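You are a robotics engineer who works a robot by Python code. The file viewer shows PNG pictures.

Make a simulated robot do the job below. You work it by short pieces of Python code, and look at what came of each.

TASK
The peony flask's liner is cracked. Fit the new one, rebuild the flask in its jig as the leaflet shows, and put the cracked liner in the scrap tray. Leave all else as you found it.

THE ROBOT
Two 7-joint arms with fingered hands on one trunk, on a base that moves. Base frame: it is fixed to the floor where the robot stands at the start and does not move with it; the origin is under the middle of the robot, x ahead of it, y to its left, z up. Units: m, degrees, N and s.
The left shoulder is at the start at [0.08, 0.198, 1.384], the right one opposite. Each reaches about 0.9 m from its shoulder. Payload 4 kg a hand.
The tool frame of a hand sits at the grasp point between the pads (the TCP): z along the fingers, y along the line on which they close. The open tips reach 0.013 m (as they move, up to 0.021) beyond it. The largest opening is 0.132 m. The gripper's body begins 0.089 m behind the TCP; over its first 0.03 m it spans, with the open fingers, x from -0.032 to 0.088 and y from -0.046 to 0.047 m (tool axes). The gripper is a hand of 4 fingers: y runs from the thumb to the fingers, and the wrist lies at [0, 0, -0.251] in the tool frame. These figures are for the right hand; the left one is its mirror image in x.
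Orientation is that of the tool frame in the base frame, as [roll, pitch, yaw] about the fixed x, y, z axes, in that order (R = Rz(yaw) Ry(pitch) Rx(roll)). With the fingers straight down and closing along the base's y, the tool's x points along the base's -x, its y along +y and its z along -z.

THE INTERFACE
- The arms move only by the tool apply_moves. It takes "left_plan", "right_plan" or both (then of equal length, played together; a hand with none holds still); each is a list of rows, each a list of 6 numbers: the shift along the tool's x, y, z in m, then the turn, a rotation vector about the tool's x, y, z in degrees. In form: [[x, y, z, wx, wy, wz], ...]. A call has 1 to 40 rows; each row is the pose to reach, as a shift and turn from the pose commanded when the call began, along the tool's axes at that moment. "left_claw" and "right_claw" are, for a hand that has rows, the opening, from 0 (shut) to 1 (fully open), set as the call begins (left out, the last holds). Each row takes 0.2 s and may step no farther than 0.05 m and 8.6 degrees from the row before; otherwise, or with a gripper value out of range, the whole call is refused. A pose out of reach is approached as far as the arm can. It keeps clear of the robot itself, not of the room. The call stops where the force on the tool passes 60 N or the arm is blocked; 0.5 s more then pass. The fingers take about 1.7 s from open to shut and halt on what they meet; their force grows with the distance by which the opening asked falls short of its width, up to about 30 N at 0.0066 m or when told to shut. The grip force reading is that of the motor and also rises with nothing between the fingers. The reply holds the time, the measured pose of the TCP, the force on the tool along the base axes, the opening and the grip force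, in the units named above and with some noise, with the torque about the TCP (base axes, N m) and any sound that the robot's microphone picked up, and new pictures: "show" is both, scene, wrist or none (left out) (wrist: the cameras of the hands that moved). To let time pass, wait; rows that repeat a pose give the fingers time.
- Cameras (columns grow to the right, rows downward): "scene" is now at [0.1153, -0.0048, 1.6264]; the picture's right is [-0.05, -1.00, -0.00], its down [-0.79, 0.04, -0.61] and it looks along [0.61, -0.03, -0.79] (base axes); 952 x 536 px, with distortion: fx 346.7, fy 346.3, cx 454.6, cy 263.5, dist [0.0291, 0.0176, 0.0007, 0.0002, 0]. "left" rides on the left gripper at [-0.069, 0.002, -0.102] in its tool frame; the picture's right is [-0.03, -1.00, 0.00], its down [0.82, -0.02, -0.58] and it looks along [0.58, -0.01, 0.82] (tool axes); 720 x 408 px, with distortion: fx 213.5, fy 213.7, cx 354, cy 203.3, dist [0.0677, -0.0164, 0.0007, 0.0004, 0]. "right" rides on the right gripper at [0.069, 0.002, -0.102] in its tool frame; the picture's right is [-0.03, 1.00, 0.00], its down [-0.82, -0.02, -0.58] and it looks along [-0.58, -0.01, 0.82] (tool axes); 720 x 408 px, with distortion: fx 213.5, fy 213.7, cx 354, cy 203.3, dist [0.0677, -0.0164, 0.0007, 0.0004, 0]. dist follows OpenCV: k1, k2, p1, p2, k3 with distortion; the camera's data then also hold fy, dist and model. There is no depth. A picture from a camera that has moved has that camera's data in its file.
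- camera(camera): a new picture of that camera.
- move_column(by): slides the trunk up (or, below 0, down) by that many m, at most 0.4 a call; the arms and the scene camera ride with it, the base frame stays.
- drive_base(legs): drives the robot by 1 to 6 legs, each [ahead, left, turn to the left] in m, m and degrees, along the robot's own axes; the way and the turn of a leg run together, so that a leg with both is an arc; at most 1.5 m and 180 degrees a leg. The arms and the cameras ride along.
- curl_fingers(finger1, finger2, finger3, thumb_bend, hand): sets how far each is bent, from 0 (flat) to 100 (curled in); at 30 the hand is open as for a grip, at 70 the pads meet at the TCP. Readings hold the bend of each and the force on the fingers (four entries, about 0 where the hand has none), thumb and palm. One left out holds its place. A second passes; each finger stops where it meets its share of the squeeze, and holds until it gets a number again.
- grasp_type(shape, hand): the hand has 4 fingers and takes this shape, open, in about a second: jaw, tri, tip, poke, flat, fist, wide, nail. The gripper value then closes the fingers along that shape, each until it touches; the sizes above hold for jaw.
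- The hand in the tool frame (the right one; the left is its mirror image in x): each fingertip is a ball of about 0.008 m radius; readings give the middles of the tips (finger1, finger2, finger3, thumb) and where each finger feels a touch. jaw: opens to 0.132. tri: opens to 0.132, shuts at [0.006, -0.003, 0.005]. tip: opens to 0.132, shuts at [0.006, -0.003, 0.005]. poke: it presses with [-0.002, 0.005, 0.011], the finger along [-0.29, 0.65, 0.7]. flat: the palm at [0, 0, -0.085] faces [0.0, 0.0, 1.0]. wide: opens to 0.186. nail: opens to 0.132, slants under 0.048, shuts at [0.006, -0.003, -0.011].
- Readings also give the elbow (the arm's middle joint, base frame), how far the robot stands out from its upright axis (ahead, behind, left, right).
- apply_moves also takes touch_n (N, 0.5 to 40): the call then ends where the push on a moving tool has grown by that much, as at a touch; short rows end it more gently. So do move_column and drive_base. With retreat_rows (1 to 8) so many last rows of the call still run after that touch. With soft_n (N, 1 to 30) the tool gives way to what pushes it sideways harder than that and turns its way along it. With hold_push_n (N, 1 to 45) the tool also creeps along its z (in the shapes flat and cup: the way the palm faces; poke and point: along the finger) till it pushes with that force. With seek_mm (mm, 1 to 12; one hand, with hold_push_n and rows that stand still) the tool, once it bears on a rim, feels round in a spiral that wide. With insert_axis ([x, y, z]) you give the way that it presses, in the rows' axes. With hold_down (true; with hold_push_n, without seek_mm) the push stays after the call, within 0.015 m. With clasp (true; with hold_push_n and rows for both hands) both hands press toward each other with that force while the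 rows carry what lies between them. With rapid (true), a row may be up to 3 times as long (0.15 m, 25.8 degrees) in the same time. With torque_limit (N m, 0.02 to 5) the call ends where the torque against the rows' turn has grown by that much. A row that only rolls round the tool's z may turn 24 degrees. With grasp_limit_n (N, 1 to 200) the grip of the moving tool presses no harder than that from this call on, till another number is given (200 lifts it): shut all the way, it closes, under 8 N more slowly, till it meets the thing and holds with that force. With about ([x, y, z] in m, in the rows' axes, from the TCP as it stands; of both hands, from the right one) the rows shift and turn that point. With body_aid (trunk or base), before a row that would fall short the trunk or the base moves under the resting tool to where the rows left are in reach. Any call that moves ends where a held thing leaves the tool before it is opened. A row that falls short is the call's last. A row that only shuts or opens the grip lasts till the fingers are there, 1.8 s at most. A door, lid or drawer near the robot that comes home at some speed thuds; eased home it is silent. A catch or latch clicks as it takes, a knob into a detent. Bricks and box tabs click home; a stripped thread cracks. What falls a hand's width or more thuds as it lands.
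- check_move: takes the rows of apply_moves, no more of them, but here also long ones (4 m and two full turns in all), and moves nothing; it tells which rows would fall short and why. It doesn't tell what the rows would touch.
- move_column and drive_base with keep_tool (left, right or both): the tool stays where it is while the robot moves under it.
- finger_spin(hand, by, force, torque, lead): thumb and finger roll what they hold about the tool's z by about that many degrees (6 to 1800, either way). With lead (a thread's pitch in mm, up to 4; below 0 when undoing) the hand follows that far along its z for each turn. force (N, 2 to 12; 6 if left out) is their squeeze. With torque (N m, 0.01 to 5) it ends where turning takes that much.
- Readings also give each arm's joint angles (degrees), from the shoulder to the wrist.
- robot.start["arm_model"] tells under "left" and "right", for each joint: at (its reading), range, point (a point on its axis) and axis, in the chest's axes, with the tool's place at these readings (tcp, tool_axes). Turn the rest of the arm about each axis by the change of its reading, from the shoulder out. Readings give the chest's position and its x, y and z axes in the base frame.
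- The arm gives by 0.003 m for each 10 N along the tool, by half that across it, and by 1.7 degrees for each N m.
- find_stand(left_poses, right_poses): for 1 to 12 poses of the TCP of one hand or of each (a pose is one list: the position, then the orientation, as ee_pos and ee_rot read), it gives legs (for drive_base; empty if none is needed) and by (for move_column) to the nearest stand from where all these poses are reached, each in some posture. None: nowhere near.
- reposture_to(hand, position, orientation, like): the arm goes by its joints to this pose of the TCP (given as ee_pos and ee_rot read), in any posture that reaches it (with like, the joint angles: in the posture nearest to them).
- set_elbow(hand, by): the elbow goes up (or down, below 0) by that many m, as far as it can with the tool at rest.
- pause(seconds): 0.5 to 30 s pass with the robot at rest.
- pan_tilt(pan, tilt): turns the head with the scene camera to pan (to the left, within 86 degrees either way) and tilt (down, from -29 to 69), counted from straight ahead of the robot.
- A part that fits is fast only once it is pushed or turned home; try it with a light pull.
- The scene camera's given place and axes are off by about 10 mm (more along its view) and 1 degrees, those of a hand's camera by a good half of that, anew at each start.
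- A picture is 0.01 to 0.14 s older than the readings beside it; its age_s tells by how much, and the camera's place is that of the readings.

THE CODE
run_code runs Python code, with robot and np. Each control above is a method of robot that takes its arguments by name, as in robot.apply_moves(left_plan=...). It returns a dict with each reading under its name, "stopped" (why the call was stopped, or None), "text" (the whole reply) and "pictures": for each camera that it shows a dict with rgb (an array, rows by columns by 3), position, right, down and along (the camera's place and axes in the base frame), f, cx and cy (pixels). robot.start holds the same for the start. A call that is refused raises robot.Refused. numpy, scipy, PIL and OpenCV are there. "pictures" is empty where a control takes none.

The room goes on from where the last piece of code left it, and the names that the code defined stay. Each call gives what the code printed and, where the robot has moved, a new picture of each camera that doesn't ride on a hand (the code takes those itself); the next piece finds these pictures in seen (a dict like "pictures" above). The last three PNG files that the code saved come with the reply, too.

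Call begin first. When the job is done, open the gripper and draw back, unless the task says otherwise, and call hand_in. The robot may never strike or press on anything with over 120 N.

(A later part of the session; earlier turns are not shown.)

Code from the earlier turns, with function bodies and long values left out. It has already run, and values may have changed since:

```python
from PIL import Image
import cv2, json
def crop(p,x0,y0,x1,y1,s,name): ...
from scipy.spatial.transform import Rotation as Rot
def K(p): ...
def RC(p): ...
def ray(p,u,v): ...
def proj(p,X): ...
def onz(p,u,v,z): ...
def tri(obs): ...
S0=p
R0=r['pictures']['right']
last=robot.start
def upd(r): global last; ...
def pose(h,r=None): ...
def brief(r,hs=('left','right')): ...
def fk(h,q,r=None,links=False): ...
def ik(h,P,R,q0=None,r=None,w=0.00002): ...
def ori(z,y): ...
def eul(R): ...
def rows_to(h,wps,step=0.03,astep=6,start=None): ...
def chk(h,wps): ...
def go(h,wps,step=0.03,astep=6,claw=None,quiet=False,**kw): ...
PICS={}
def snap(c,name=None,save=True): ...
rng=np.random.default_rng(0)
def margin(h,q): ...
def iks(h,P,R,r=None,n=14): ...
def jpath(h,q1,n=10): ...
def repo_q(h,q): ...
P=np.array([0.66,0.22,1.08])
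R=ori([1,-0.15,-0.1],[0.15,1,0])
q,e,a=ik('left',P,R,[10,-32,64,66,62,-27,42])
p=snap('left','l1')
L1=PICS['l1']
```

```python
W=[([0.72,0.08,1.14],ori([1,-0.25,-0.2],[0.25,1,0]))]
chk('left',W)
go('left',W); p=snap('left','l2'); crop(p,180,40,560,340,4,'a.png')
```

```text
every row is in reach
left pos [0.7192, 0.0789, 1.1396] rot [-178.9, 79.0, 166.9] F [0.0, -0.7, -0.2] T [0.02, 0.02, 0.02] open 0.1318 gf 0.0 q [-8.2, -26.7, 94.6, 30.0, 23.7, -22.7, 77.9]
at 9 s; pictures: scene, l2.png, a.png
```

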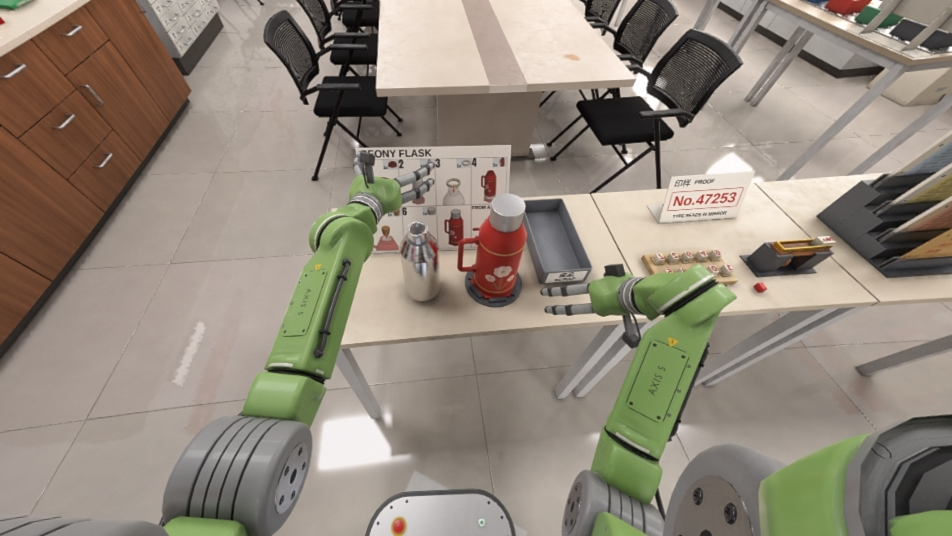

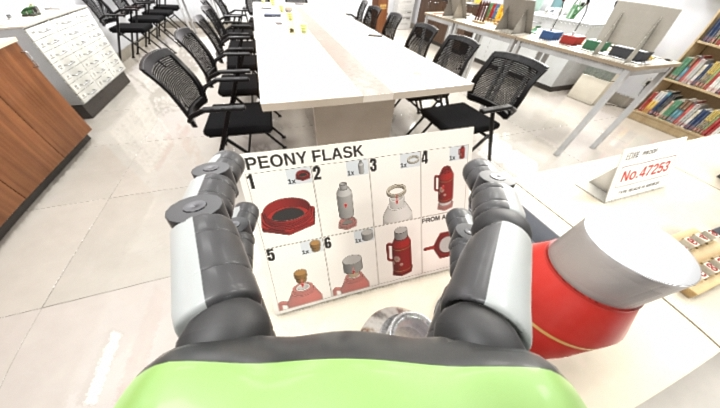

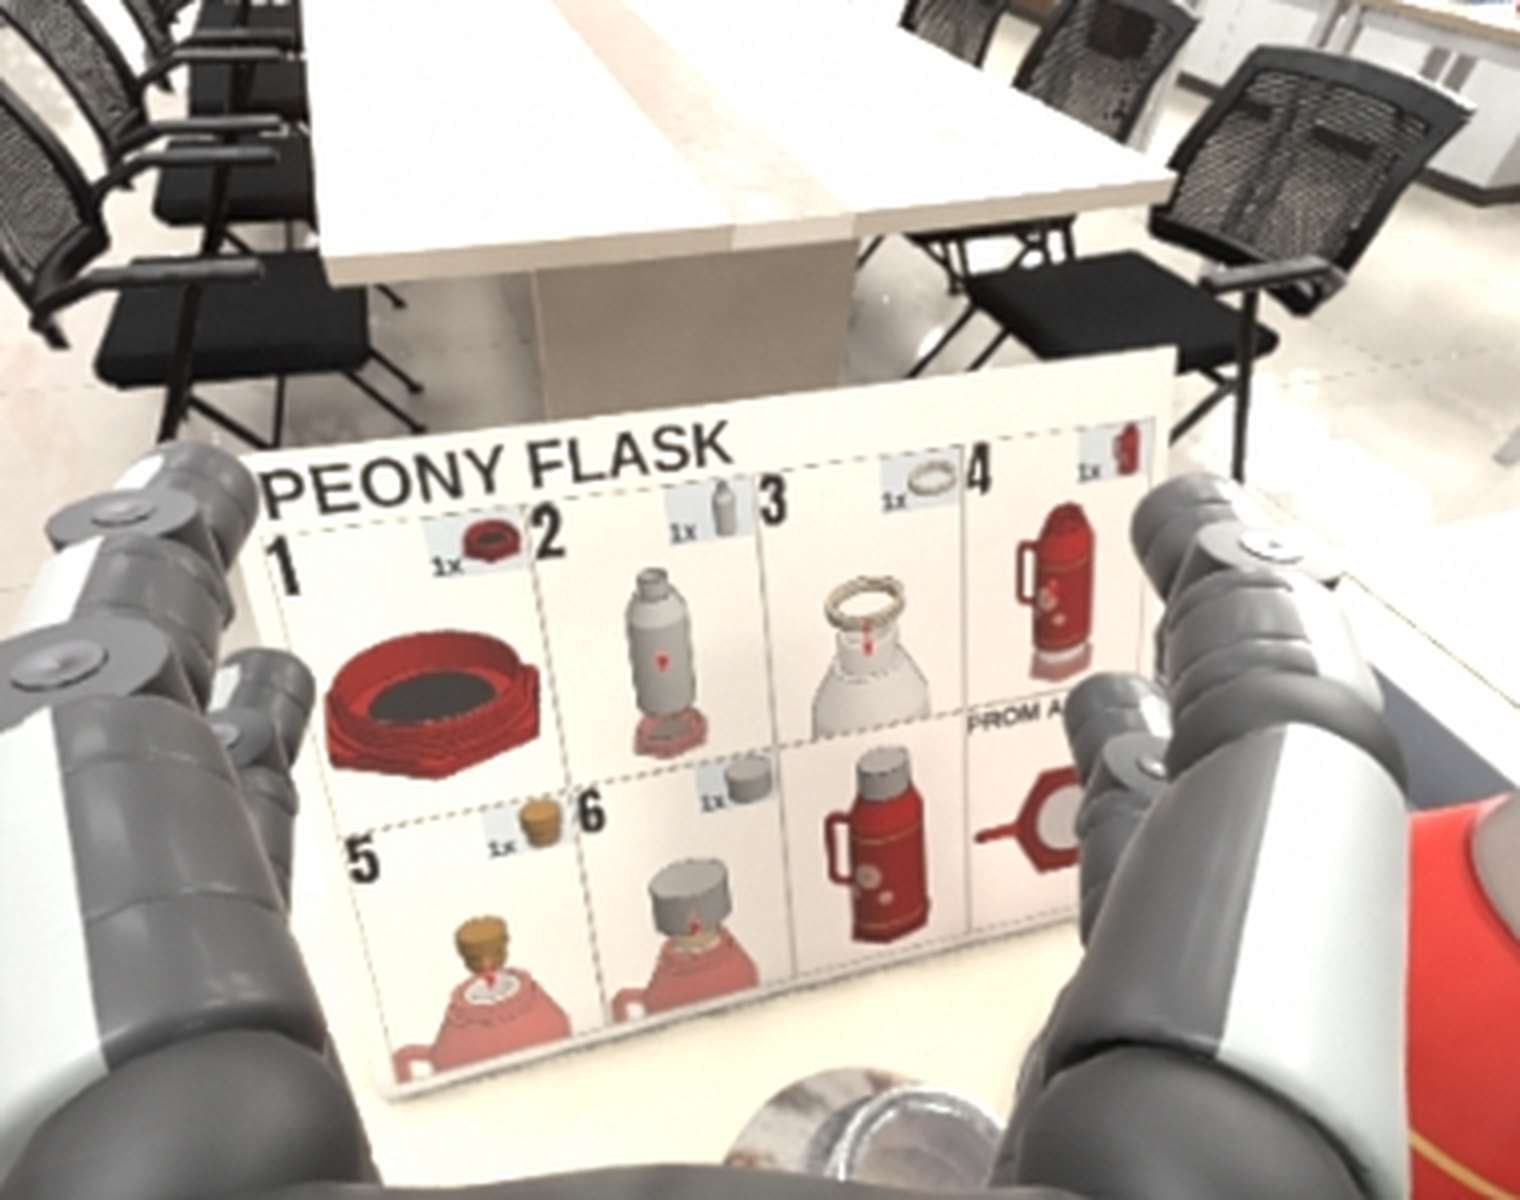

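```python
def ok(h,wps):
    rows=rows_to(h,wps,step=0.05,astep=10)
    t=robot.check_move(**{h+'_plan':rows})['text'].split('\n')[0]
    if not t.startswith('every'): print(t)
    return t.startswith('every')
def rollz(R,a): return R*Rot.from_rotvec([0,0,a],degrees=True)
cands=[([0.62,0.05,1.20],rollz(ori([1,-0.35,-0.4],[0.25,1,0]),0)),
([0.60,0.0,1.18],rollz(ori([1,-0.45,-0.3],[0.25,1,0]),35)),
([0.56,0.02,1.12],rollz(ori([1,-0.5,-0.1],[0.25,1,0]),-35)),
([0.54,0.04,1.05],rollz(ori([1,-0.5,0.0],[0.25,1,0]),-70)),
([0.54,0.05,0.98],rollz(ori([1,-0.6,0.1],[0.25,1,0]),0)),
([0.62,0.2,1.0],rollz(ori([1,-0.7,0.0],[0.25,1,0]),0)),
]
for i,w in enumerate(cands[:4]):
    if ok('left',[w]):
        go('left',[w]); robot.pause(seconds=0.5); snap('left','l%d'%(i+3))
```

```text
left pos [0.6198, 0.0501, 1.1998] rot [-176.2, 69.2, 165.0] F [-0.2, 0.2, -0.7] T [0.02, 0.0, 0.0] open 0.1318 gf 0.1 q [-12.5, -42.9, 96.3, 66.6, 23.8, -59.5, 100.1]
left pos [0.6004, -0.0007, 1.1824] rot [117.1, 54.8, 88.2] F [0.4, -0.6, -0.5] T [0.03, -0.01, 0.04] open 0.1318 gf 0.1 q [-18.0, -43.8, 86.7, 74.1, 22.3, -49.6, 62.3]
left pos [0.5584, 0.0231, 1.1182] rot [-98.9, 53.2, -123.7] F [0.2, 0.7, 0.4] T [0.03, 0.02, -0.04] open 0.1318 gf 0.0 q [-13.7, -56.1, 77.4, 78.6, 46.9, -22.9, 91.7]
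left pos [0.5422, 0.0397, 1.0501] rot [-89.8, 20.0, -116.4] F [-0.7, 0.3, -0.4] T [0.01, -0.03, 0.04] open 0.1318 gf 0.0 q [-11.1, -42.5, 46.3, 88.5, 86.8, -17.9, 82.6]
at 19 s; pictures: scene, l4.png, l5.png, l6.png
```

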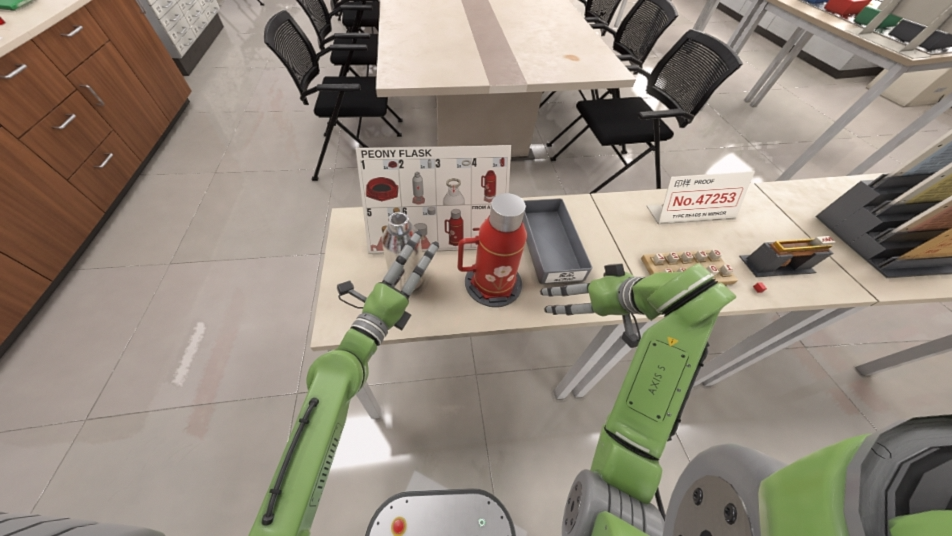

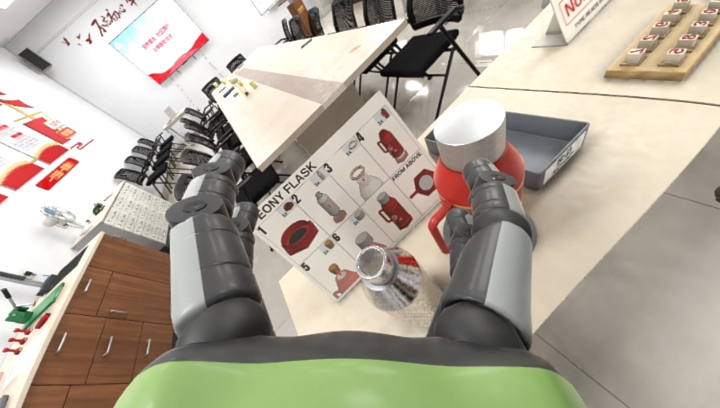

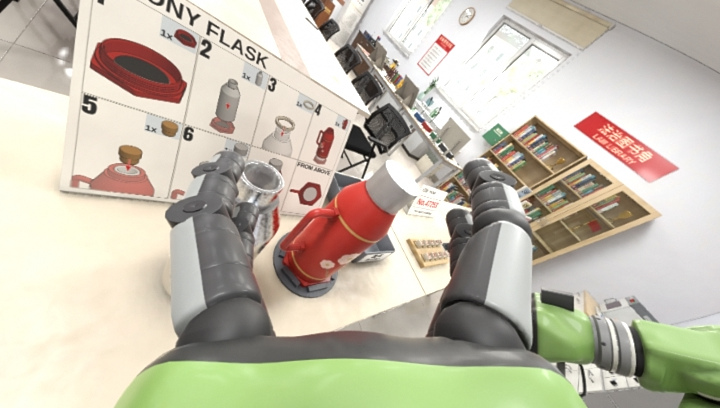

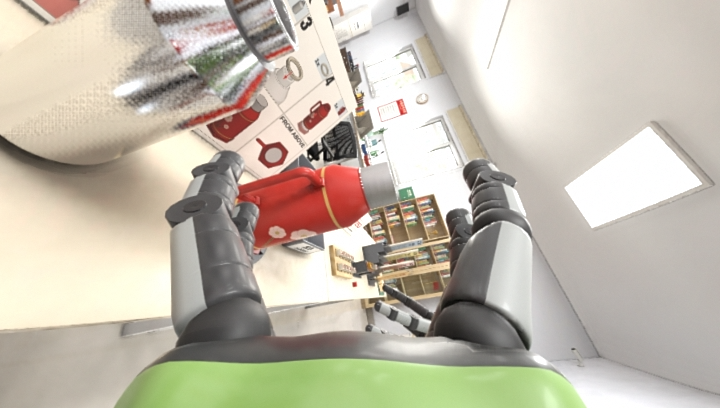

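```python
crop(seen['scene'],340,170,540,330,6,'a.png')
p=snap('scene'); crop(p,340,170,540,330,6,'b.png')
p=snap('left','tmp'); 
print(last['text'])
```

```text
time: 17.9
left_ee_pos: [0.5422, 0.0397, 1.0501]
left_ee_rot: [-89.8, 20.0, -116.4]
left_contact_force: [-0.7, 0.3, -0.4]
left_wrist_torque: [0.01, -0.03, 0.04]
left_opening: 0.1318
left_grip_force: 0.0
left_shape: jaw
left_bend: [30.0, 30.0, 30.0, 30.0]
left_finger forces: [0.1, 0.1, 0.1, 0.0, 0.0, 0.0]
left_fingertips: [[-0.0175, 0.0742, 0.0055], [0.0183, 0.074, 0.005], [0.0179, -0.0736, 0.0053], [-0.0177, -0.0738, 0.0051]]
left_joint angles: [-11.1, -42.5, 46.3, 88.5, 86.8, -17.9, 82.6]
left_elbow: [0.0172, 0.2112, 1.0739]
right_ee_pos: [0.4948, -0.2973, 1.0008]
right_ee_rot: [178.5, 36.3, -164.7]
right_contact_force: [-0.3, -0.3, -0.1]
right_wrist_torque: [0.04, 0.03, 0.01]
right_opening: 0.1319
right_grip_force: 0.0
right_shape: jaw
right_bend: [30.0, 30.0, 30.0, 30.0]
right_finger forces: [0.0, 0.0, 0.1, 0.0, 0.1, 0.0]
right_fingertips: [[0.0183, 0.0738, 0.0049], [-0.0171, 0.0739, 0.005], [-0.0183, -0.0744, 0.0051], [0.0178, -0.0736, 0.0044]]
right_joint angles: [28.3, -16.3, 35.1, 107.0, 164.0, 121.2, 14.3]
right_elbow: [0.1141, -0.2184, 1.0541]
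left joints allow a turn about the tool's z of: [280.0, -140.0]
trunk travel left (down, up): [-0.772, 0.068]
robot x, y, heading: [0.0001, -0.0012, 0.1]
stands out: [0.576, 0.275, 0.282, 0.401]
chest position: [0.0013, -0.0008, 1.3625]
chest axes: [[1.0, 0.0, -0.0009], [0.0, 1.0, 0.0004], [0.0009, -0.0004, 1.0]]
head pan, tilt: [-2.9, 52.3]
at 20 s; pictures: a.png, b.png, tmp.png
```

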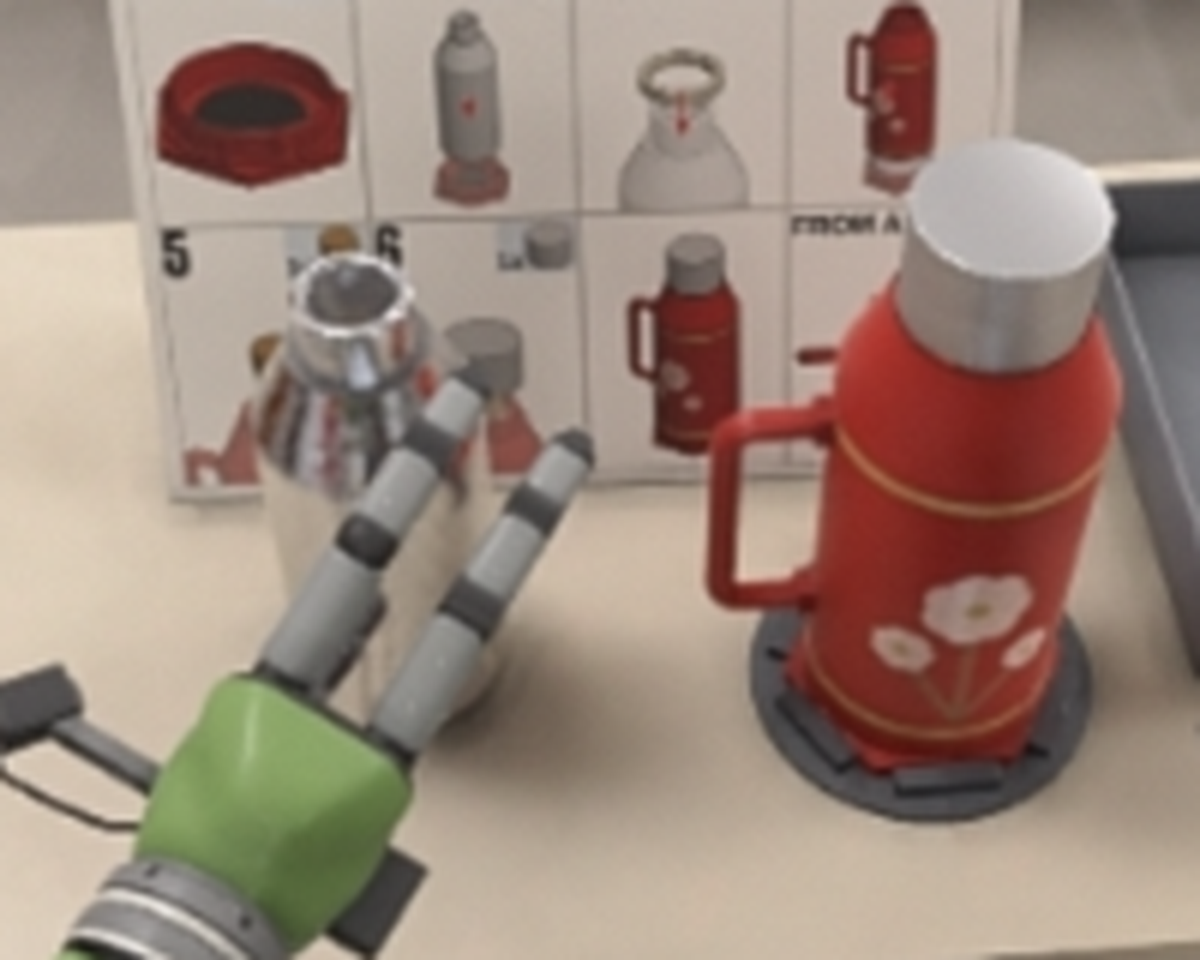

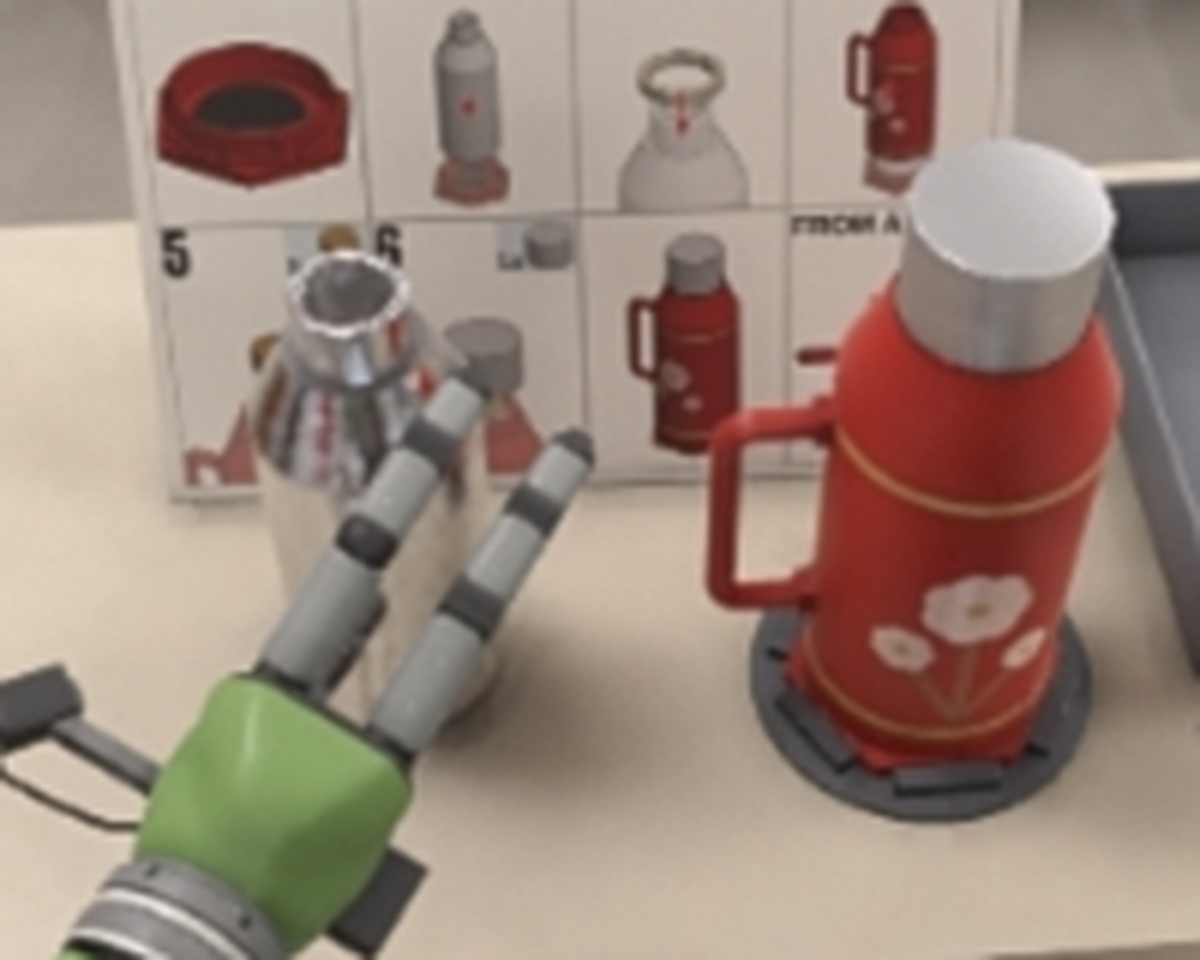

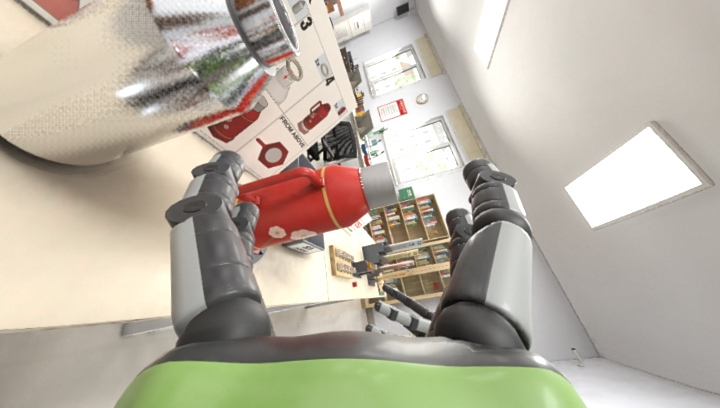

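```python
ims=[]
for k in range(4):
    r=upd(robot.pause(seconds=0.5)); p=snap('scene'); ims.append(p['rgb'][190:320,360:460])
print(r['text'][-200:])
Image.fromarray(np.hstack(ims)).resize((1600,520),Image.LANCZOS).save('a.png')
Image.fromarray(PICS['l3']['rgb']).save('b.png')
for n in ['l1','l2','l3','l4','l5','l6']: print(n,PICS[n]['position'],PICS[n]['age_s'])
print(tri([(L1,568,237),(PICS['l4'],371,263)]))
print(tri([(L1,568,237),(PICS['l5'],262,180)]))
print(tri([(PICS['l4'],371,263),(PICS['l5'],262,180)]))
print(tri([(PICS['l6'],262,15),(p,398,219)]))
print(tri([(PICS['l5'],262,180),(p,398,219)]))
```

```text
0.0012, 0.1]
stands out: [0.576, 0.275, 0.282, 0.401]
chest position: [0.0014, -0.0008, 1.3625]
chest axes: [[1.0, 0.0, -0.001], [0.0, 1.0, 0.0004], [0.001, -0.0004, 1.0]]
head pan, tilt: [-2.9, 52.3]
l1 [0.5675 0.2356 1.1594] 0.032
l2 [0.6342 0.1029 1.2266] 0.031
l3 [0.5552 0.0775 1.3014] 0.035
l4 [0.5114 0.003  1.2666] 0.046
l5 [0.4925 0.1033 1.1824] 0.036
l6 [0.48   0.1433 1.0721] 0.046
(array([0.6625, 0.0388, 1.0206]), [0.0003, 0.0003])
(array([0.6697, 0.0241, 1.0101]), [0.0003, 0.0003])
(array([0.6516, 0.0351, 1.0317]), [0.0037, 0.0037])
(array([0.6984, 0.0897, 1.0185]), [0.0107, 0.0107])
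(array([0.5662, 0.076 , 1.1345]), [0.0171, 0.0171])
at 22 s; pictures: scene, a.png, b.png
```

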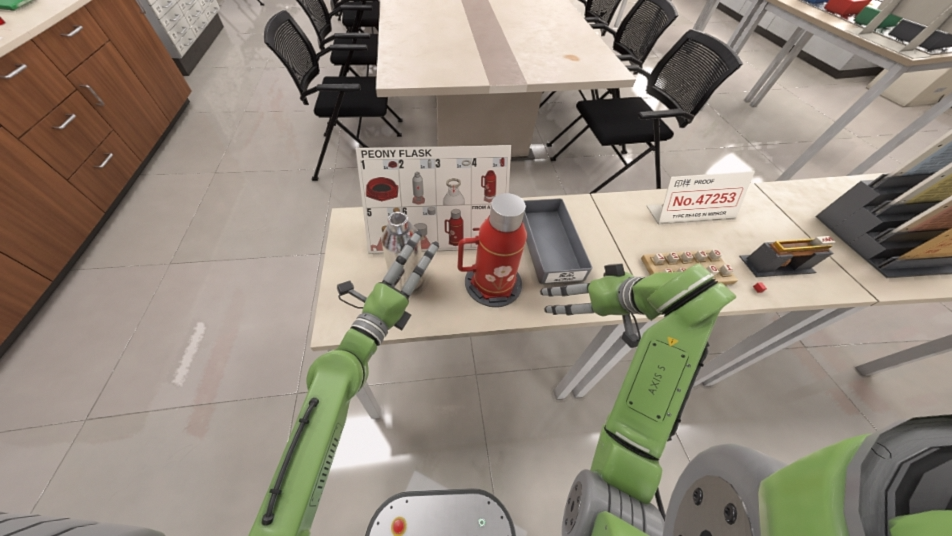

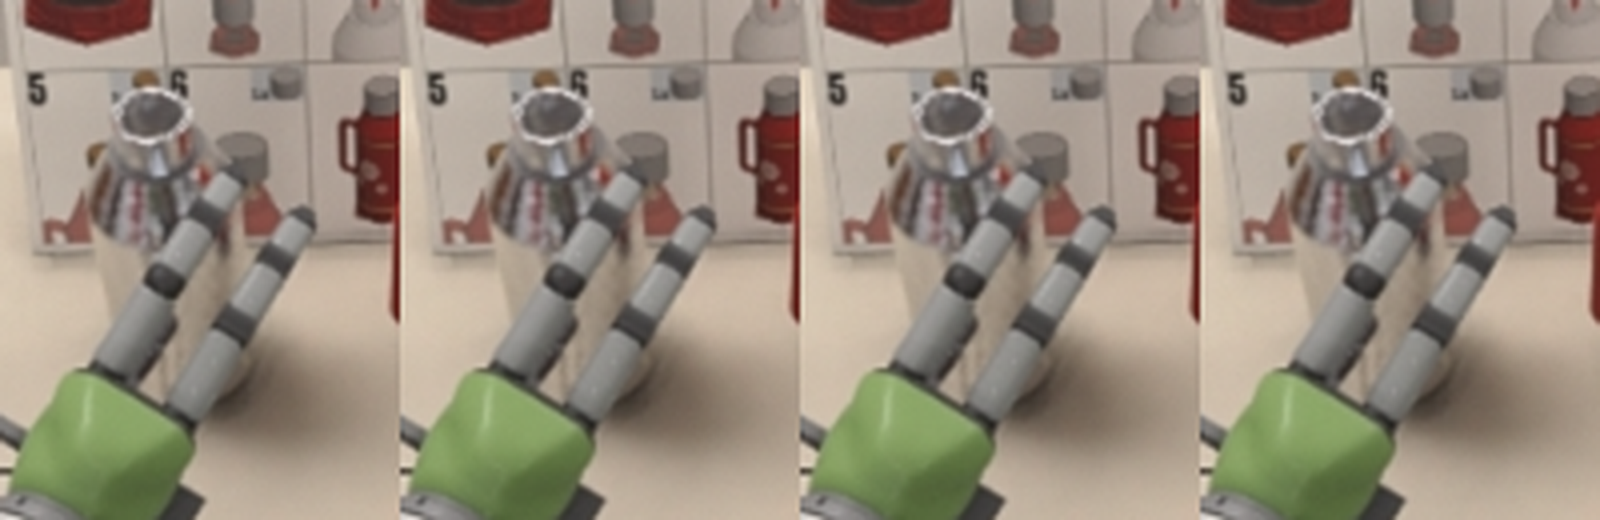

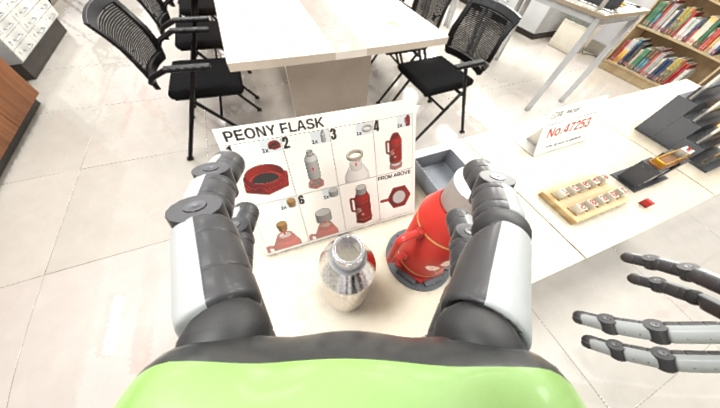

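```python
old=np.array([0.6625,0.0388,1.0206]);new=np.array([0.6984,0.0897,1.0185])
for n in ['l1','l2','l3','l4','l5','l6']: print(n,proj(PICS[n],old),proj(PICS[n],new))
print(proj(S0,old),proj(p,old),proj(p,new))
W=[([0.48,0.10,1.10],rollz(ori([1,-0.3,-0.1],[0.25,1,0]),-35)),([0.52,0.15,1.08],ori([1,-0.3,-0.1],[0.25,1,0]))]
print(ok('left',W))
```

```text
l1 [[568.1241 237.3609]] [[482.2264 214.1193]]
l2 [[414.5117 341.3196]] [[344.3669 310.7133]]
l3 [[346.7089 248.4961]] [[305.1675 236.194 ]]
l4 [[370.8207 262.8083]] [[331.9945 270.1722]]
l5 [[251.6766 174.7072]] [[189.3749 133.8153]]
l6 [[301.139   89.6803]] [[261.0571  -4.9322]]
[[424.0512 237.8407]] [[423.3605 231.4663]] [[401.8008 221.7026]]
True
at 22 s; pictures: scene
```

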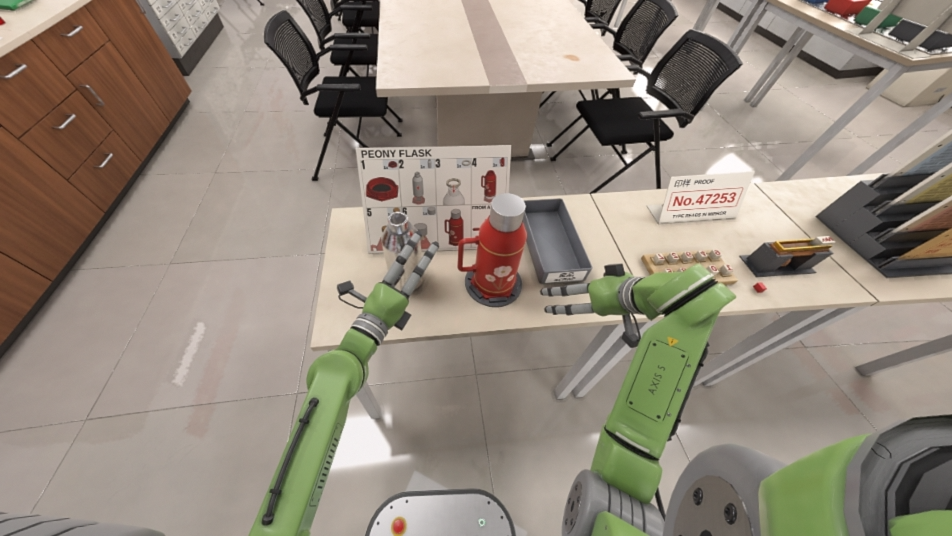

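```python
go('left',W,step=0.012,astep=3); robot.pause(seconds=0.5); p=snap('left','l7')
p=snap('scene','s1',save=False); crop(p,340,170,540,330,6,'b.png')
```

```text
left pos [0.5201, 0.1503, 1.0806] rot [-178.8, 84.8, 164.4] F [-0.6, 1.0, -0.4] T [0.03, -0.01, -0.01] open 0.1318 gf 0.1 q [7.4, -44.4, 36.5, 110.6, 63.7, -34.9, 45.9]
at 28 s; pictures: scene, l7.png, b.png
```

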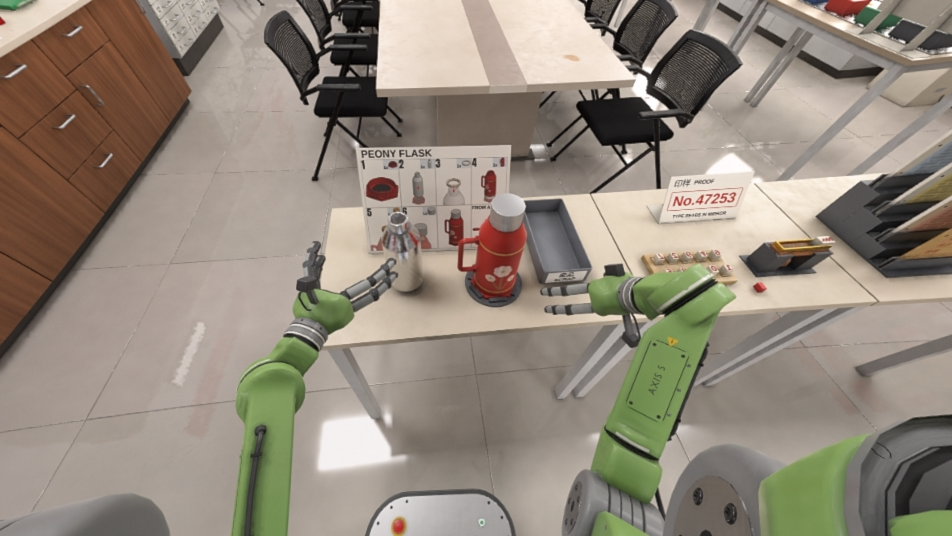

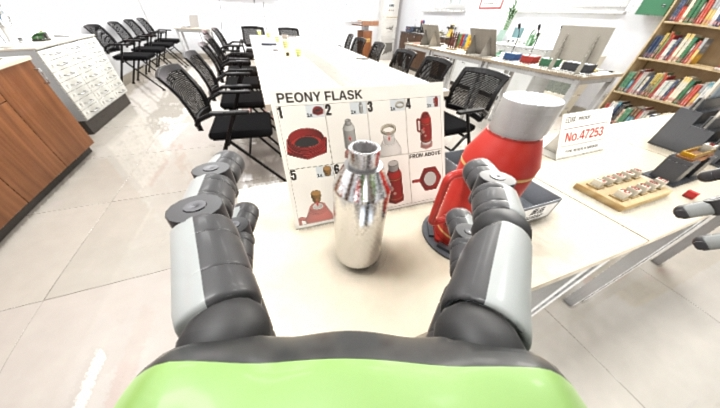

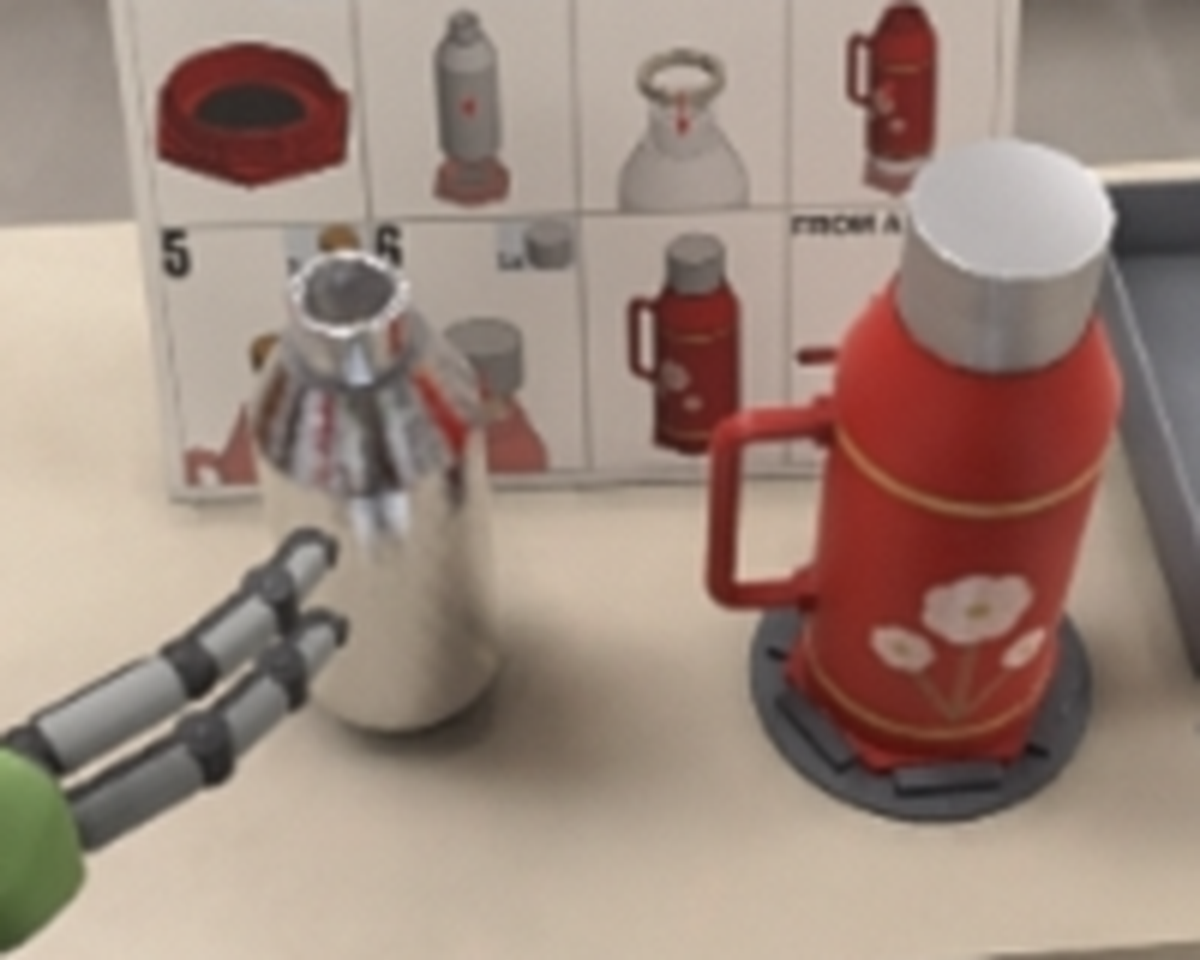

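```python
r=upd(robot.move_column(by=0.06)); brief(r); print(r['chest position'],r['trunk travel left (down, up)'])
robot.pause(seconds=0.5); snap('left','l8',save=False); snap('right','r2',save=False); snap('scene','s2',save=False)
def down(yaw,tilt=0,tdir=0):
    # tool pointing down, y axis at yaw from +Y ; tilted by tilt toward heading tdir
    R=Rot.from_euler('z',yaw,degrees=True)*ori([0,0,-1],[0,1,0])
    ax=np.array([np.sin(np.radians(tdir)),-np.cos(np.radians(tdir)),0])
    return Rot.from_rotvec(ax*tilt,degrees=True)*R
print(down(0,20,0).apply([0,0,1]))
cands=[([0.52,-0.28,1.12],down(10,20,0)),([0.56,-0.22,1.2],down(30,15,0)),([0.56,-0.12,1.2],down(-10,20,10)),([0.58,-0.34,1.17],down(60,15,0)),([0.56,-0.34,1.1],down(35,25,0))]
for i,w in enumerate(cands):
    if ok('right',[w]):
        go('right',[w],step=0.02,astep=4); robot.pause(seconds=0.5); snap('right','r%d'%(i+3))
```

```text
left pos [0.5198, 0.1503, 1.1408] rot [-178.1, 84.7, 165.0] F [-0.4, -0.1, -0.2] T [-0.01, 0.0, -0.01] open 0.1318 gf 0.0 q [7.3, -42.7, 33.8, 112.8, 62.2, -35.6, 48.1]
right pos [0.4956, -0.2992, 1.0596] rot [178.5, 36.3, -164.8] F [-0.1, -0.8, 0.7] T [0.05, 0.0, -0.02] open 0.1319 gf 0.0 q [28.3, -17.7, 37.9, 105.3, 164.1, 120.9, 14.4]
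[0.0015, 0.0002, 1.419] [-0.832, 0.008]
[ 0.342   0.     -0.9397]
right pos [0.5197, -0.2789, 1.1223] rot [-176.7, 19.7, -169.3] F [0.1, 0.2, -0.9] T [-0.02, -0.01, -0.02] open 0.1319 gf 0.1 q [13.2, -11.7, 61.3, 84.3, 121.8, 151.8, 6.3]
right pos [0.5594, -0.2175, 1.1994] rot [-172.1, 12.8, -149.0] F [-0.6, -0.2, 0.1] T [-0.04, -0.03, 0.01] open 0.1319 gf 0.1 q [2.6, -4.5, 85.2, 50.2, 113.1, 156.5, -9.9]
right pos [0.5602, -0.1212, 1.1997] rot [173.0, 18.7, 169.0] F [0.4, -0.4, 0.3] T [0.0, 0.02, 0.02] open 0.1319 gf 0.0 q [-8.8, -6.3, 79.4, 60.6, 118.2, 150.5, 46.7]
right pos [0.5793, -0.3399, 1.1698] rot [-167.0, 7.4, -119.5] F [0.1, 0.5, -0.4] T [0.03, 0.01, 0.0] open 0.1319 gf 0.1 q [18.2, 1.8, 83.3, 36.0, 133.8, 135.8, -36.9]
right pos [0.5585, -0.34, 1.0994] rot [-165.0, 20.3, -142.1] F [-0.5, 1.3, -0.2] T [-0.01, 0.0, -0.04] open 0.1319 gf 0.0 q [21.0, -16.8, 74.2, 61.4, 149.6, 117.1, -3.0]
at 45 s; pictures: scene, r5.png, r6.png, r7.png
```

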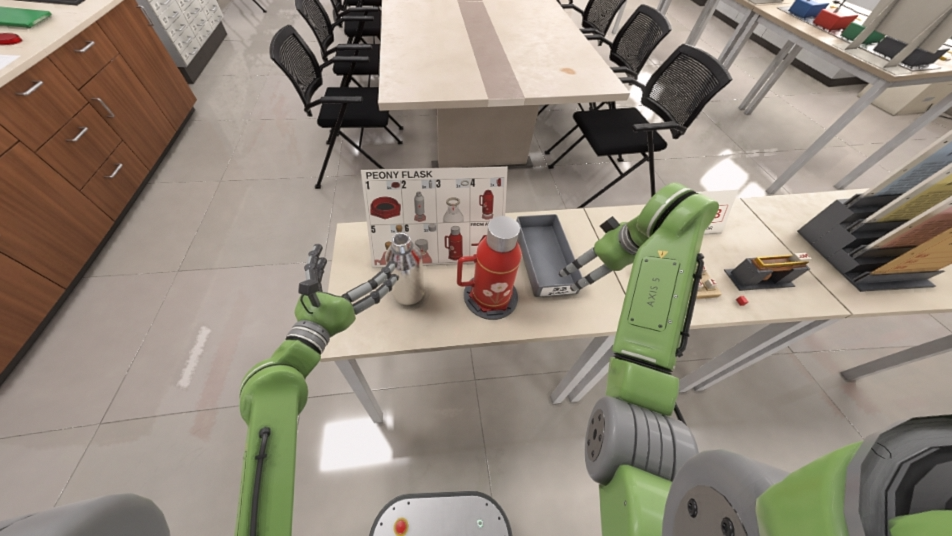

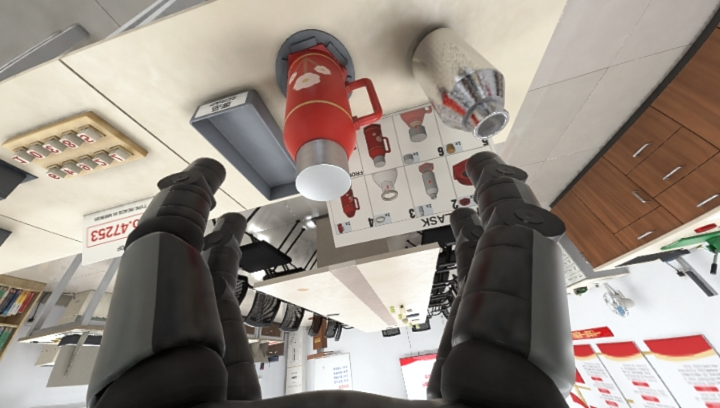

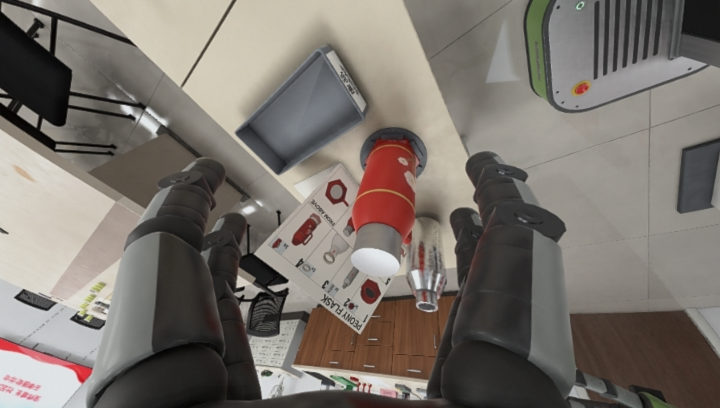

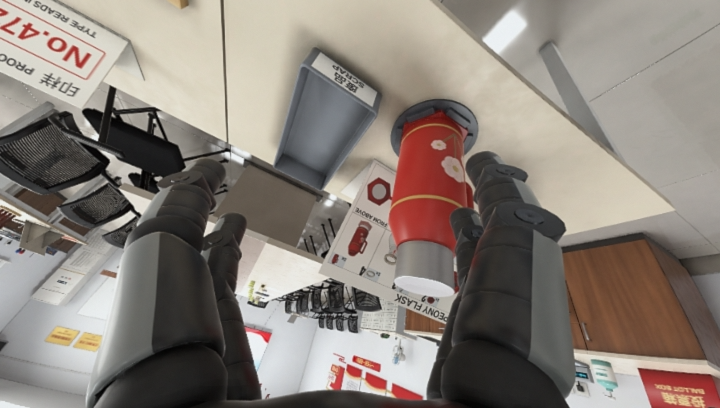

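```python
for i,(pn,tl) in enumerate([(-35,40),(25,40),(-10,25),(-10,50)]):
    r=upd(robot.pan_tilt(pan=pn,tilt=tl)); robot.pause(seconds=0.5); snap('scene','s%d'%(i+3),save=False)
PICS['s0']=S0; PICS['r0']=R0
names=[n for n in PICS if n!='tmp']
sift=cv2.SIFT_create(nfeatures=4000,contrastThreshold=0.02)
def handmask(p):
    m=np.full(p['rgb'].shape[:2],255,np.uint8)
    if m.shape[1]==720:
        cv2.fillPoly(m,[np.array([(80,408),(115,260),(150,180),(200,145),(250,148),(265,210),(280,325),(425,325),(440,205),(460,145),(520,155),(575,215),(590,408)])],0)
    return m
FE={}
def feats(n):
    p=PICS[n]; g=cv2.cvtColor(p['rgb'],cv2.COLOR_RGB2GRAY); g=cv2.createCLAHE(2.0,(4,4)).apply(g)
    g2=cv2.resize(g,None,fx=2,fy=2,interpolation=cv2.INTER_CUBIC)
    kp,d=sift.detectAndCompute(g2,cv2.resize(handmask(p),None,fx=2,fy=2,interpolation=cv2.INTER_NEAREST))
    uv=(np.array([k.pt for k in kp])-0.25+0.5)/2-0.5
    nn=cv2.undistortPointsIter(uv[:,None,:],K(p),np.array(p['dist'],float),None,None,(3,50,1e-9))[:,0]
    b=np.c_[nn,np.ones(len(nn))]; b/=np.linalg.norm(b,axis=1)[:,None]
    d=np.sqrt(d/d.sum(1,keepdims=True)).astype(np.float32)
    FE[n]=(uv,b,d)
for n in names: feats(n)
bf=cv2.BFMatcher()
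MT=[]
for i,a_ in enumerate(names):
    for b_ in names[i+1:]:
        m=bf.knnMatch(FE[a_][2],FE[b_][2],k=2); m=np.array([(x.queryIdx,x.trainIdx) for x,y in m if x.distance<0.75*y.distance])
        if len(m)<5: continue
        da=FE[a_][1][m[:,0]]@RC(PICS[a_]).T; db=FE[b_][1][m[:,1]]@RC(PICS[b_]).T
        t=PICS[b_]['position']-PICS[a_]['position']
        if np.linalg.norm(t)<0.04: continue
        na=np.cross(t,da); nb=np.cross(t,db)
        e=np.sum(na*db,1)/np.sqrt((na**2).sum(1)+(nb**2).sum(1))
        # cheirality
        c=np.sum(np.cross(da,db)*na,1)
        g=(np.abs(e)<0.03)&(c/np.linalg.norm(na,axis=1)>-0.03)
        if g.sum()>=5: MT.append((a_,b_,m[g]))
print(len(MT),sum(len(m[2]) for m in MT))
import collections
cnt=collections.Counter()
for a_,b_,m in MT: cnt[''.join(sorted(a_[0]+b_[0]))]+=len(m)
print(cnt)
```

```text
239 30043
Counter({'ss': 7354, 'll': 6710, 'ls': 6132, 'rs': 3503, 'lr': 3407, 'rr': 2937})
at 53 s; pictures: scene
```

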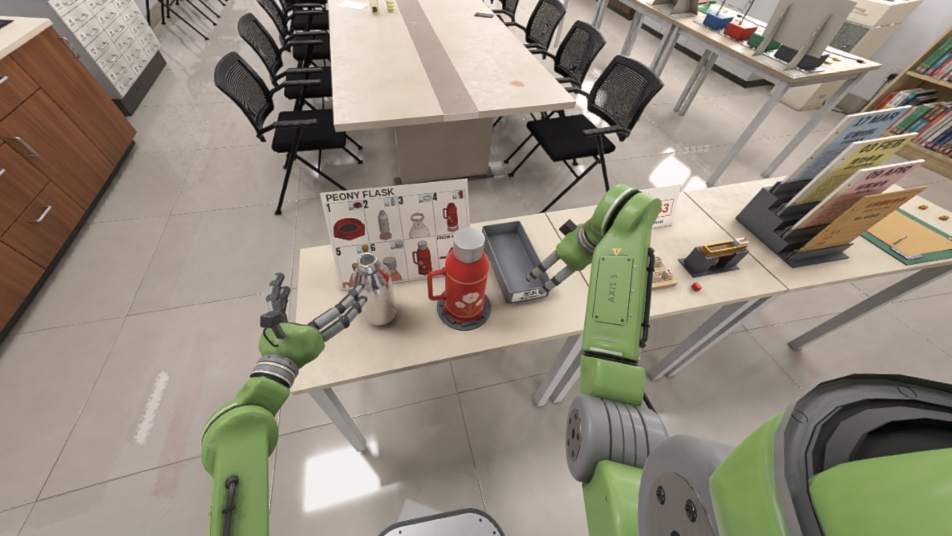

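```python
idx={n:i for i,n in enumerate(names)}; cam={'l':0,'r':1,'s':2}
IA=[];IB=[];BA=[];BB=[]
for a_,b_,m in MT:
    if len(m)>120: m=m[rng.choice(len(m),120,replace=False)]
    IA+= [idx[a_]]*len(m); IB+=[idx[b_]]*len(m); BA.append(FE[a_][1][m[:,0]]); BB.append(FE[b_][1][m[:,1]])
IA=np.array(IA);IB=np.array(IB);BA=np.vstack(BA);BB=np.vstack(BB)
Rs=np.array([Rot.from_matrix(RC(PICS[n])).as_matrix() for n in names]); Ps=np.array([PICS[n]['position'] for n in names]); ci=np.array([cam[n[0]] for n in names]); N=len(names)
def poses(x):
    mc=x[:18].reshape(3,6); pi=x[18:].reshape(N,6)
    Rn=Rs@Rot.from_rotvec(mc[ci,3:]+pi[:,3:]).as_matrix(); Pn=Ps+np.einsum('nij,nj->ni',Rs,mc[ci,:3]+pi[:,:3]); return Rn,Pn
def epi(x):
    Rn,Pn=poses(x)
    da=np.einsum('nij,nj->ni',Rn[IA],BA); db=np.einsum('nij,nj->ni',Rn[IB],BB); t=Pn[IB]-Pn[IA]
    na=np.cross(t,da); nb=np.cross(t,db)
    return np.sum(na*db,1)/np.sqrt((na**2).sum(1)+(nb**2).sum(1))
sig=np.r_[np.tile([.006]*3+[.012]*3,2),[.012]*3+[.02]*3,np.tile([.0005]*3+[.0015]*3,N)]
x=np.zeros(18+6*N)
for sc in [0.01,0.004,0.002,0.001,0.001]:
    for it in range(3):
        e=epi(x); w=1/(1+(e/sc)**2)/ (sc*2)
        J=np.array([(epi(x+1e-6*np.eye(len(x))[k])-e)/1e-6 for k in range(len(x))]).T
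        H=(J*w[:,None]**2).T@J+np.diag(1/sig**2); g=(J*w[:,None]**2).T@e+x/sig**2
        x=x-np.linalg.solve(H,g)
    print(sc,np.median(np.abs(epi(x))))
MC=x[:18].reshape(3,6)
print(np.c_[MC[:,:3]*1000,np.degrees(MC[:,3:])])
sd=np.sqrt(np.diag(np.linalg.inv(H)))[:18].reshape(3,6); print(np.c_[sd[:,:3]*1000,np.degrees(sd[:,3:])])
pi=x[18:].reshape(N,6)
for n,v in zip(names,pi): print(n,np.round(v[:3]*1000,1),np.round(np.degrees(v[3:]),2))
```

```text
0.01 0.0005564458367310258
0.004 0.0004838244072622921
0.002 0.0004570281527575086
0.001 0.0004463620131927028
0.001 0.00044575451085291013
[[  1.4412   0.4861 -14.4657  -0.337   -0.2485  -0.4362]
 [  2.5867  -2.0169  -1.7108   0.0641   0.6179   0.0468]
 [ 10.0139   5.8274   2.8359  -0.0435   0.35    -1.4761]]
[[0.4265 0.5051 0.5833 0.0486 0.0528 0.0599]
 [0.5151 0.5137 0.5913 0.0553 0.0535 0.0591]
 [0.6092 0.6788 0.861  0.0531 0.0528 0.0602]]
r1 [ 0.1 -0.  -0.3] [0.06 0.03 0.04]
l1 [-0.3  0.6  0.1] [-0.05  0.01 -0.04]
l2 [-0.4 -0.7  0.2] [-0.04 -0.08 -0.08]
l3 [0.5 0.5 0.2] [ 0.01  0.04 -0.03]
l4 [ 0.4  0.2 -0. ] [ 0.02 -0.03  0.05]
l5 [-0.4 -0.4 -0.6] [0.02 0.   0.06]
l6 [0.4 0.2 0.1] [0.02 0.08 0.01]
l7 [-0.2 -0.3 -0.2] [ 0.03 -0.03  0.  ]
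s1 [-0.  -0.1 -0. ] [ 0.01 -0.01 -0.01]
l8 [ 0.1  0.  -0. ] [-0.02  0.    0.01]
r2 [-0.1  0.4  0.3] [-0.   -0.02  0.01]
s2 [ 0.  -0.1  0.1] [ 0.    0.01 -0.02]
r3 [-0.3  0.2  0.3] [-0.06  0.05 -0.02]
r4 [ 0.   0.  -0.5] [ 0.09 -0.07 -0.02]
r5 [-0.4 -0.2  0.4] [-0.02 -0.06  0.  ]
r6 [ 0.7 -0.4  0. ] [-0.02  0.1   0.  ]
r7 [-0.5 -0.4 -0.2] [ 0.02 -0.06  0.01]
s3 [-0.1  0.1 -0.1] [-0.06 -0.01  0.03]
s4 [ 0.2 -0.   0.1] [ 0.04  0.03 -0.04]
s5 [-0.1  0.1  0.1] [-0.    0.01  0.04]
s6 [ 0.   0.1 -0.1] [ 0.   -0.01 -0.  ]
s0 [-0.  -0.1 -0.1] [ 0.01 -0.01 -0.01]
r0 [ 0.5  0.3 -0.1] [-0.07  0.04 -0.03]
at 53 s; pictures: none, as the robot has not moved
```

```python
def fix(p,c,extra=np.zeros(6)):
    if p.get('fixed'): return p
    m=MC[cam[c[0]]]+extra; R=Rot.from_matrix(RC(p)).as_matrix(); Rn=R@Rot.from_rotvec(m[3:]).as_matrix()
    q=dict(p); q.update(position=np.array(p['position'])+R@m[:3],right=Rn[:,0],down=Rn[:,1],along=Rn[:,2],fixed=True); return q
RAW=dict(PICS)
for n in names: PICS[n]=fix(PICS[n],n,pi[idx[n]])
def snap(c,name=None,save=True):
    r=robot.camera(camera=c); p=fix(r['pictures'][c],c)
    if name:
        PICS[name]=p
        if save: Image.fromarray(p['rgb']).save(name+'.png')
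    return p
Q=PICS
print('liner old',tri([(Q['l1'],568,237),(Q['l4'],371,263),(Q['l3'],347,249),(Q['l5'],262,180),(Q['s0'],418.6,234.6)]))
print('liner new',tri([(Q['l7'],363.5,147),(Q['s1'],398,218.7),(Q['r5'],491,124),(Q['r6'],426.5,307)]))
print('cup top',tri([(Q['s1'],507.8,204.6),(Q['r5'],323.5,183),(Q['r6'],375,262),(Q['r7'],424,287),(Q['l4'],469,122)]))
print('leaf TL',tri([(Q['s0'],357.6,155),(Q['l1'],337,110),(Q['l3'],213,129)]))
print('leaf TR',tri([(Q['s0'],510,151.8),(Q['l1'],558,100),(Q['l3'],417,100),(Q['r5'],335,248)]))
print('leaf BL',tri([(Q['s0'],370,257),(Q['l1'],350,272),(Q['l3'],268,255)]))
print('table BL',tri([(Q['s0'],333,213),(Q['l1'],284,210)]))
print('table FL',tri([(Q['s0'],314,348),(Q['r7'],677,213),(Q['r1'],719,75)]))
print('tray FL',tri([(Q['s0'],541,274.6),(Q['r0'],349,286),(Q['r7'],377,113)]))
print('tray FR',tri([(Q['s0'],589.4,272),(Q['r0'],279,291),(Q['r7'],302,66)]))
print('tray BR',tri([(Q['s0'],560,204),(Q['r0'],309,355),(Q['r7'],275,166)]))
print('tray BL',tri([(Q['r0'],359,353),(Q['r7'],322,189),(Q['r6'],280,175)]))
```

```text
liner old (array([0.652 , 0.039 , 1.0276]), [0.0008, 0.0012, 0.0018, 0.0024, 0.0024])
liner new (array([0.6834, 0.0853, 1.0295]), [0.0009, 0.0015, 0.0014, 0.0017])
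cup top (array([ 0.6712, -0.1609,  1.0804]), [0.0004, 0.0007, 0.0016, 0.0009, 0.0016])
leaf TL (array([0.9366, 0.2099, 1.0437]), [0.0005, 0.0005, 0.0006])
leaf TR (array([ 0.9448, -0.2088,  1.0454]), [0.0014, 0.0015, 0.0047, 0.0028])
leaf BL (array([0.7848, 0.2023, 0.785 ]), [0.0023, 0.001, 0.0025])
table BL (array([0.9792, 0.3498, 0.7855]), [0.0001, 0.0001])
table FL (array([0.4917, 0.3152, 0.7729]), [0.0064, 0.0128, 0.0149])
tray FL (array([ 0.67  , -0.2916,  0.8348]), [0.003, 0.0013, 0.0028])
tray FR (array([ 0.6784, -0.4282,  0.8368]), [0.0018, 0.0015, 0.0023])
tray BR (array([ 0.95  , -0.4047,  0.8423]), [0.0018, 0.0004, 0.0021])
tray BL (array([ 0.9345, -0.2736,  0.846 ]), [0.0012, 0.0027, 0.0015])
at 53 s; pictures: none, as the robot has not moved
```

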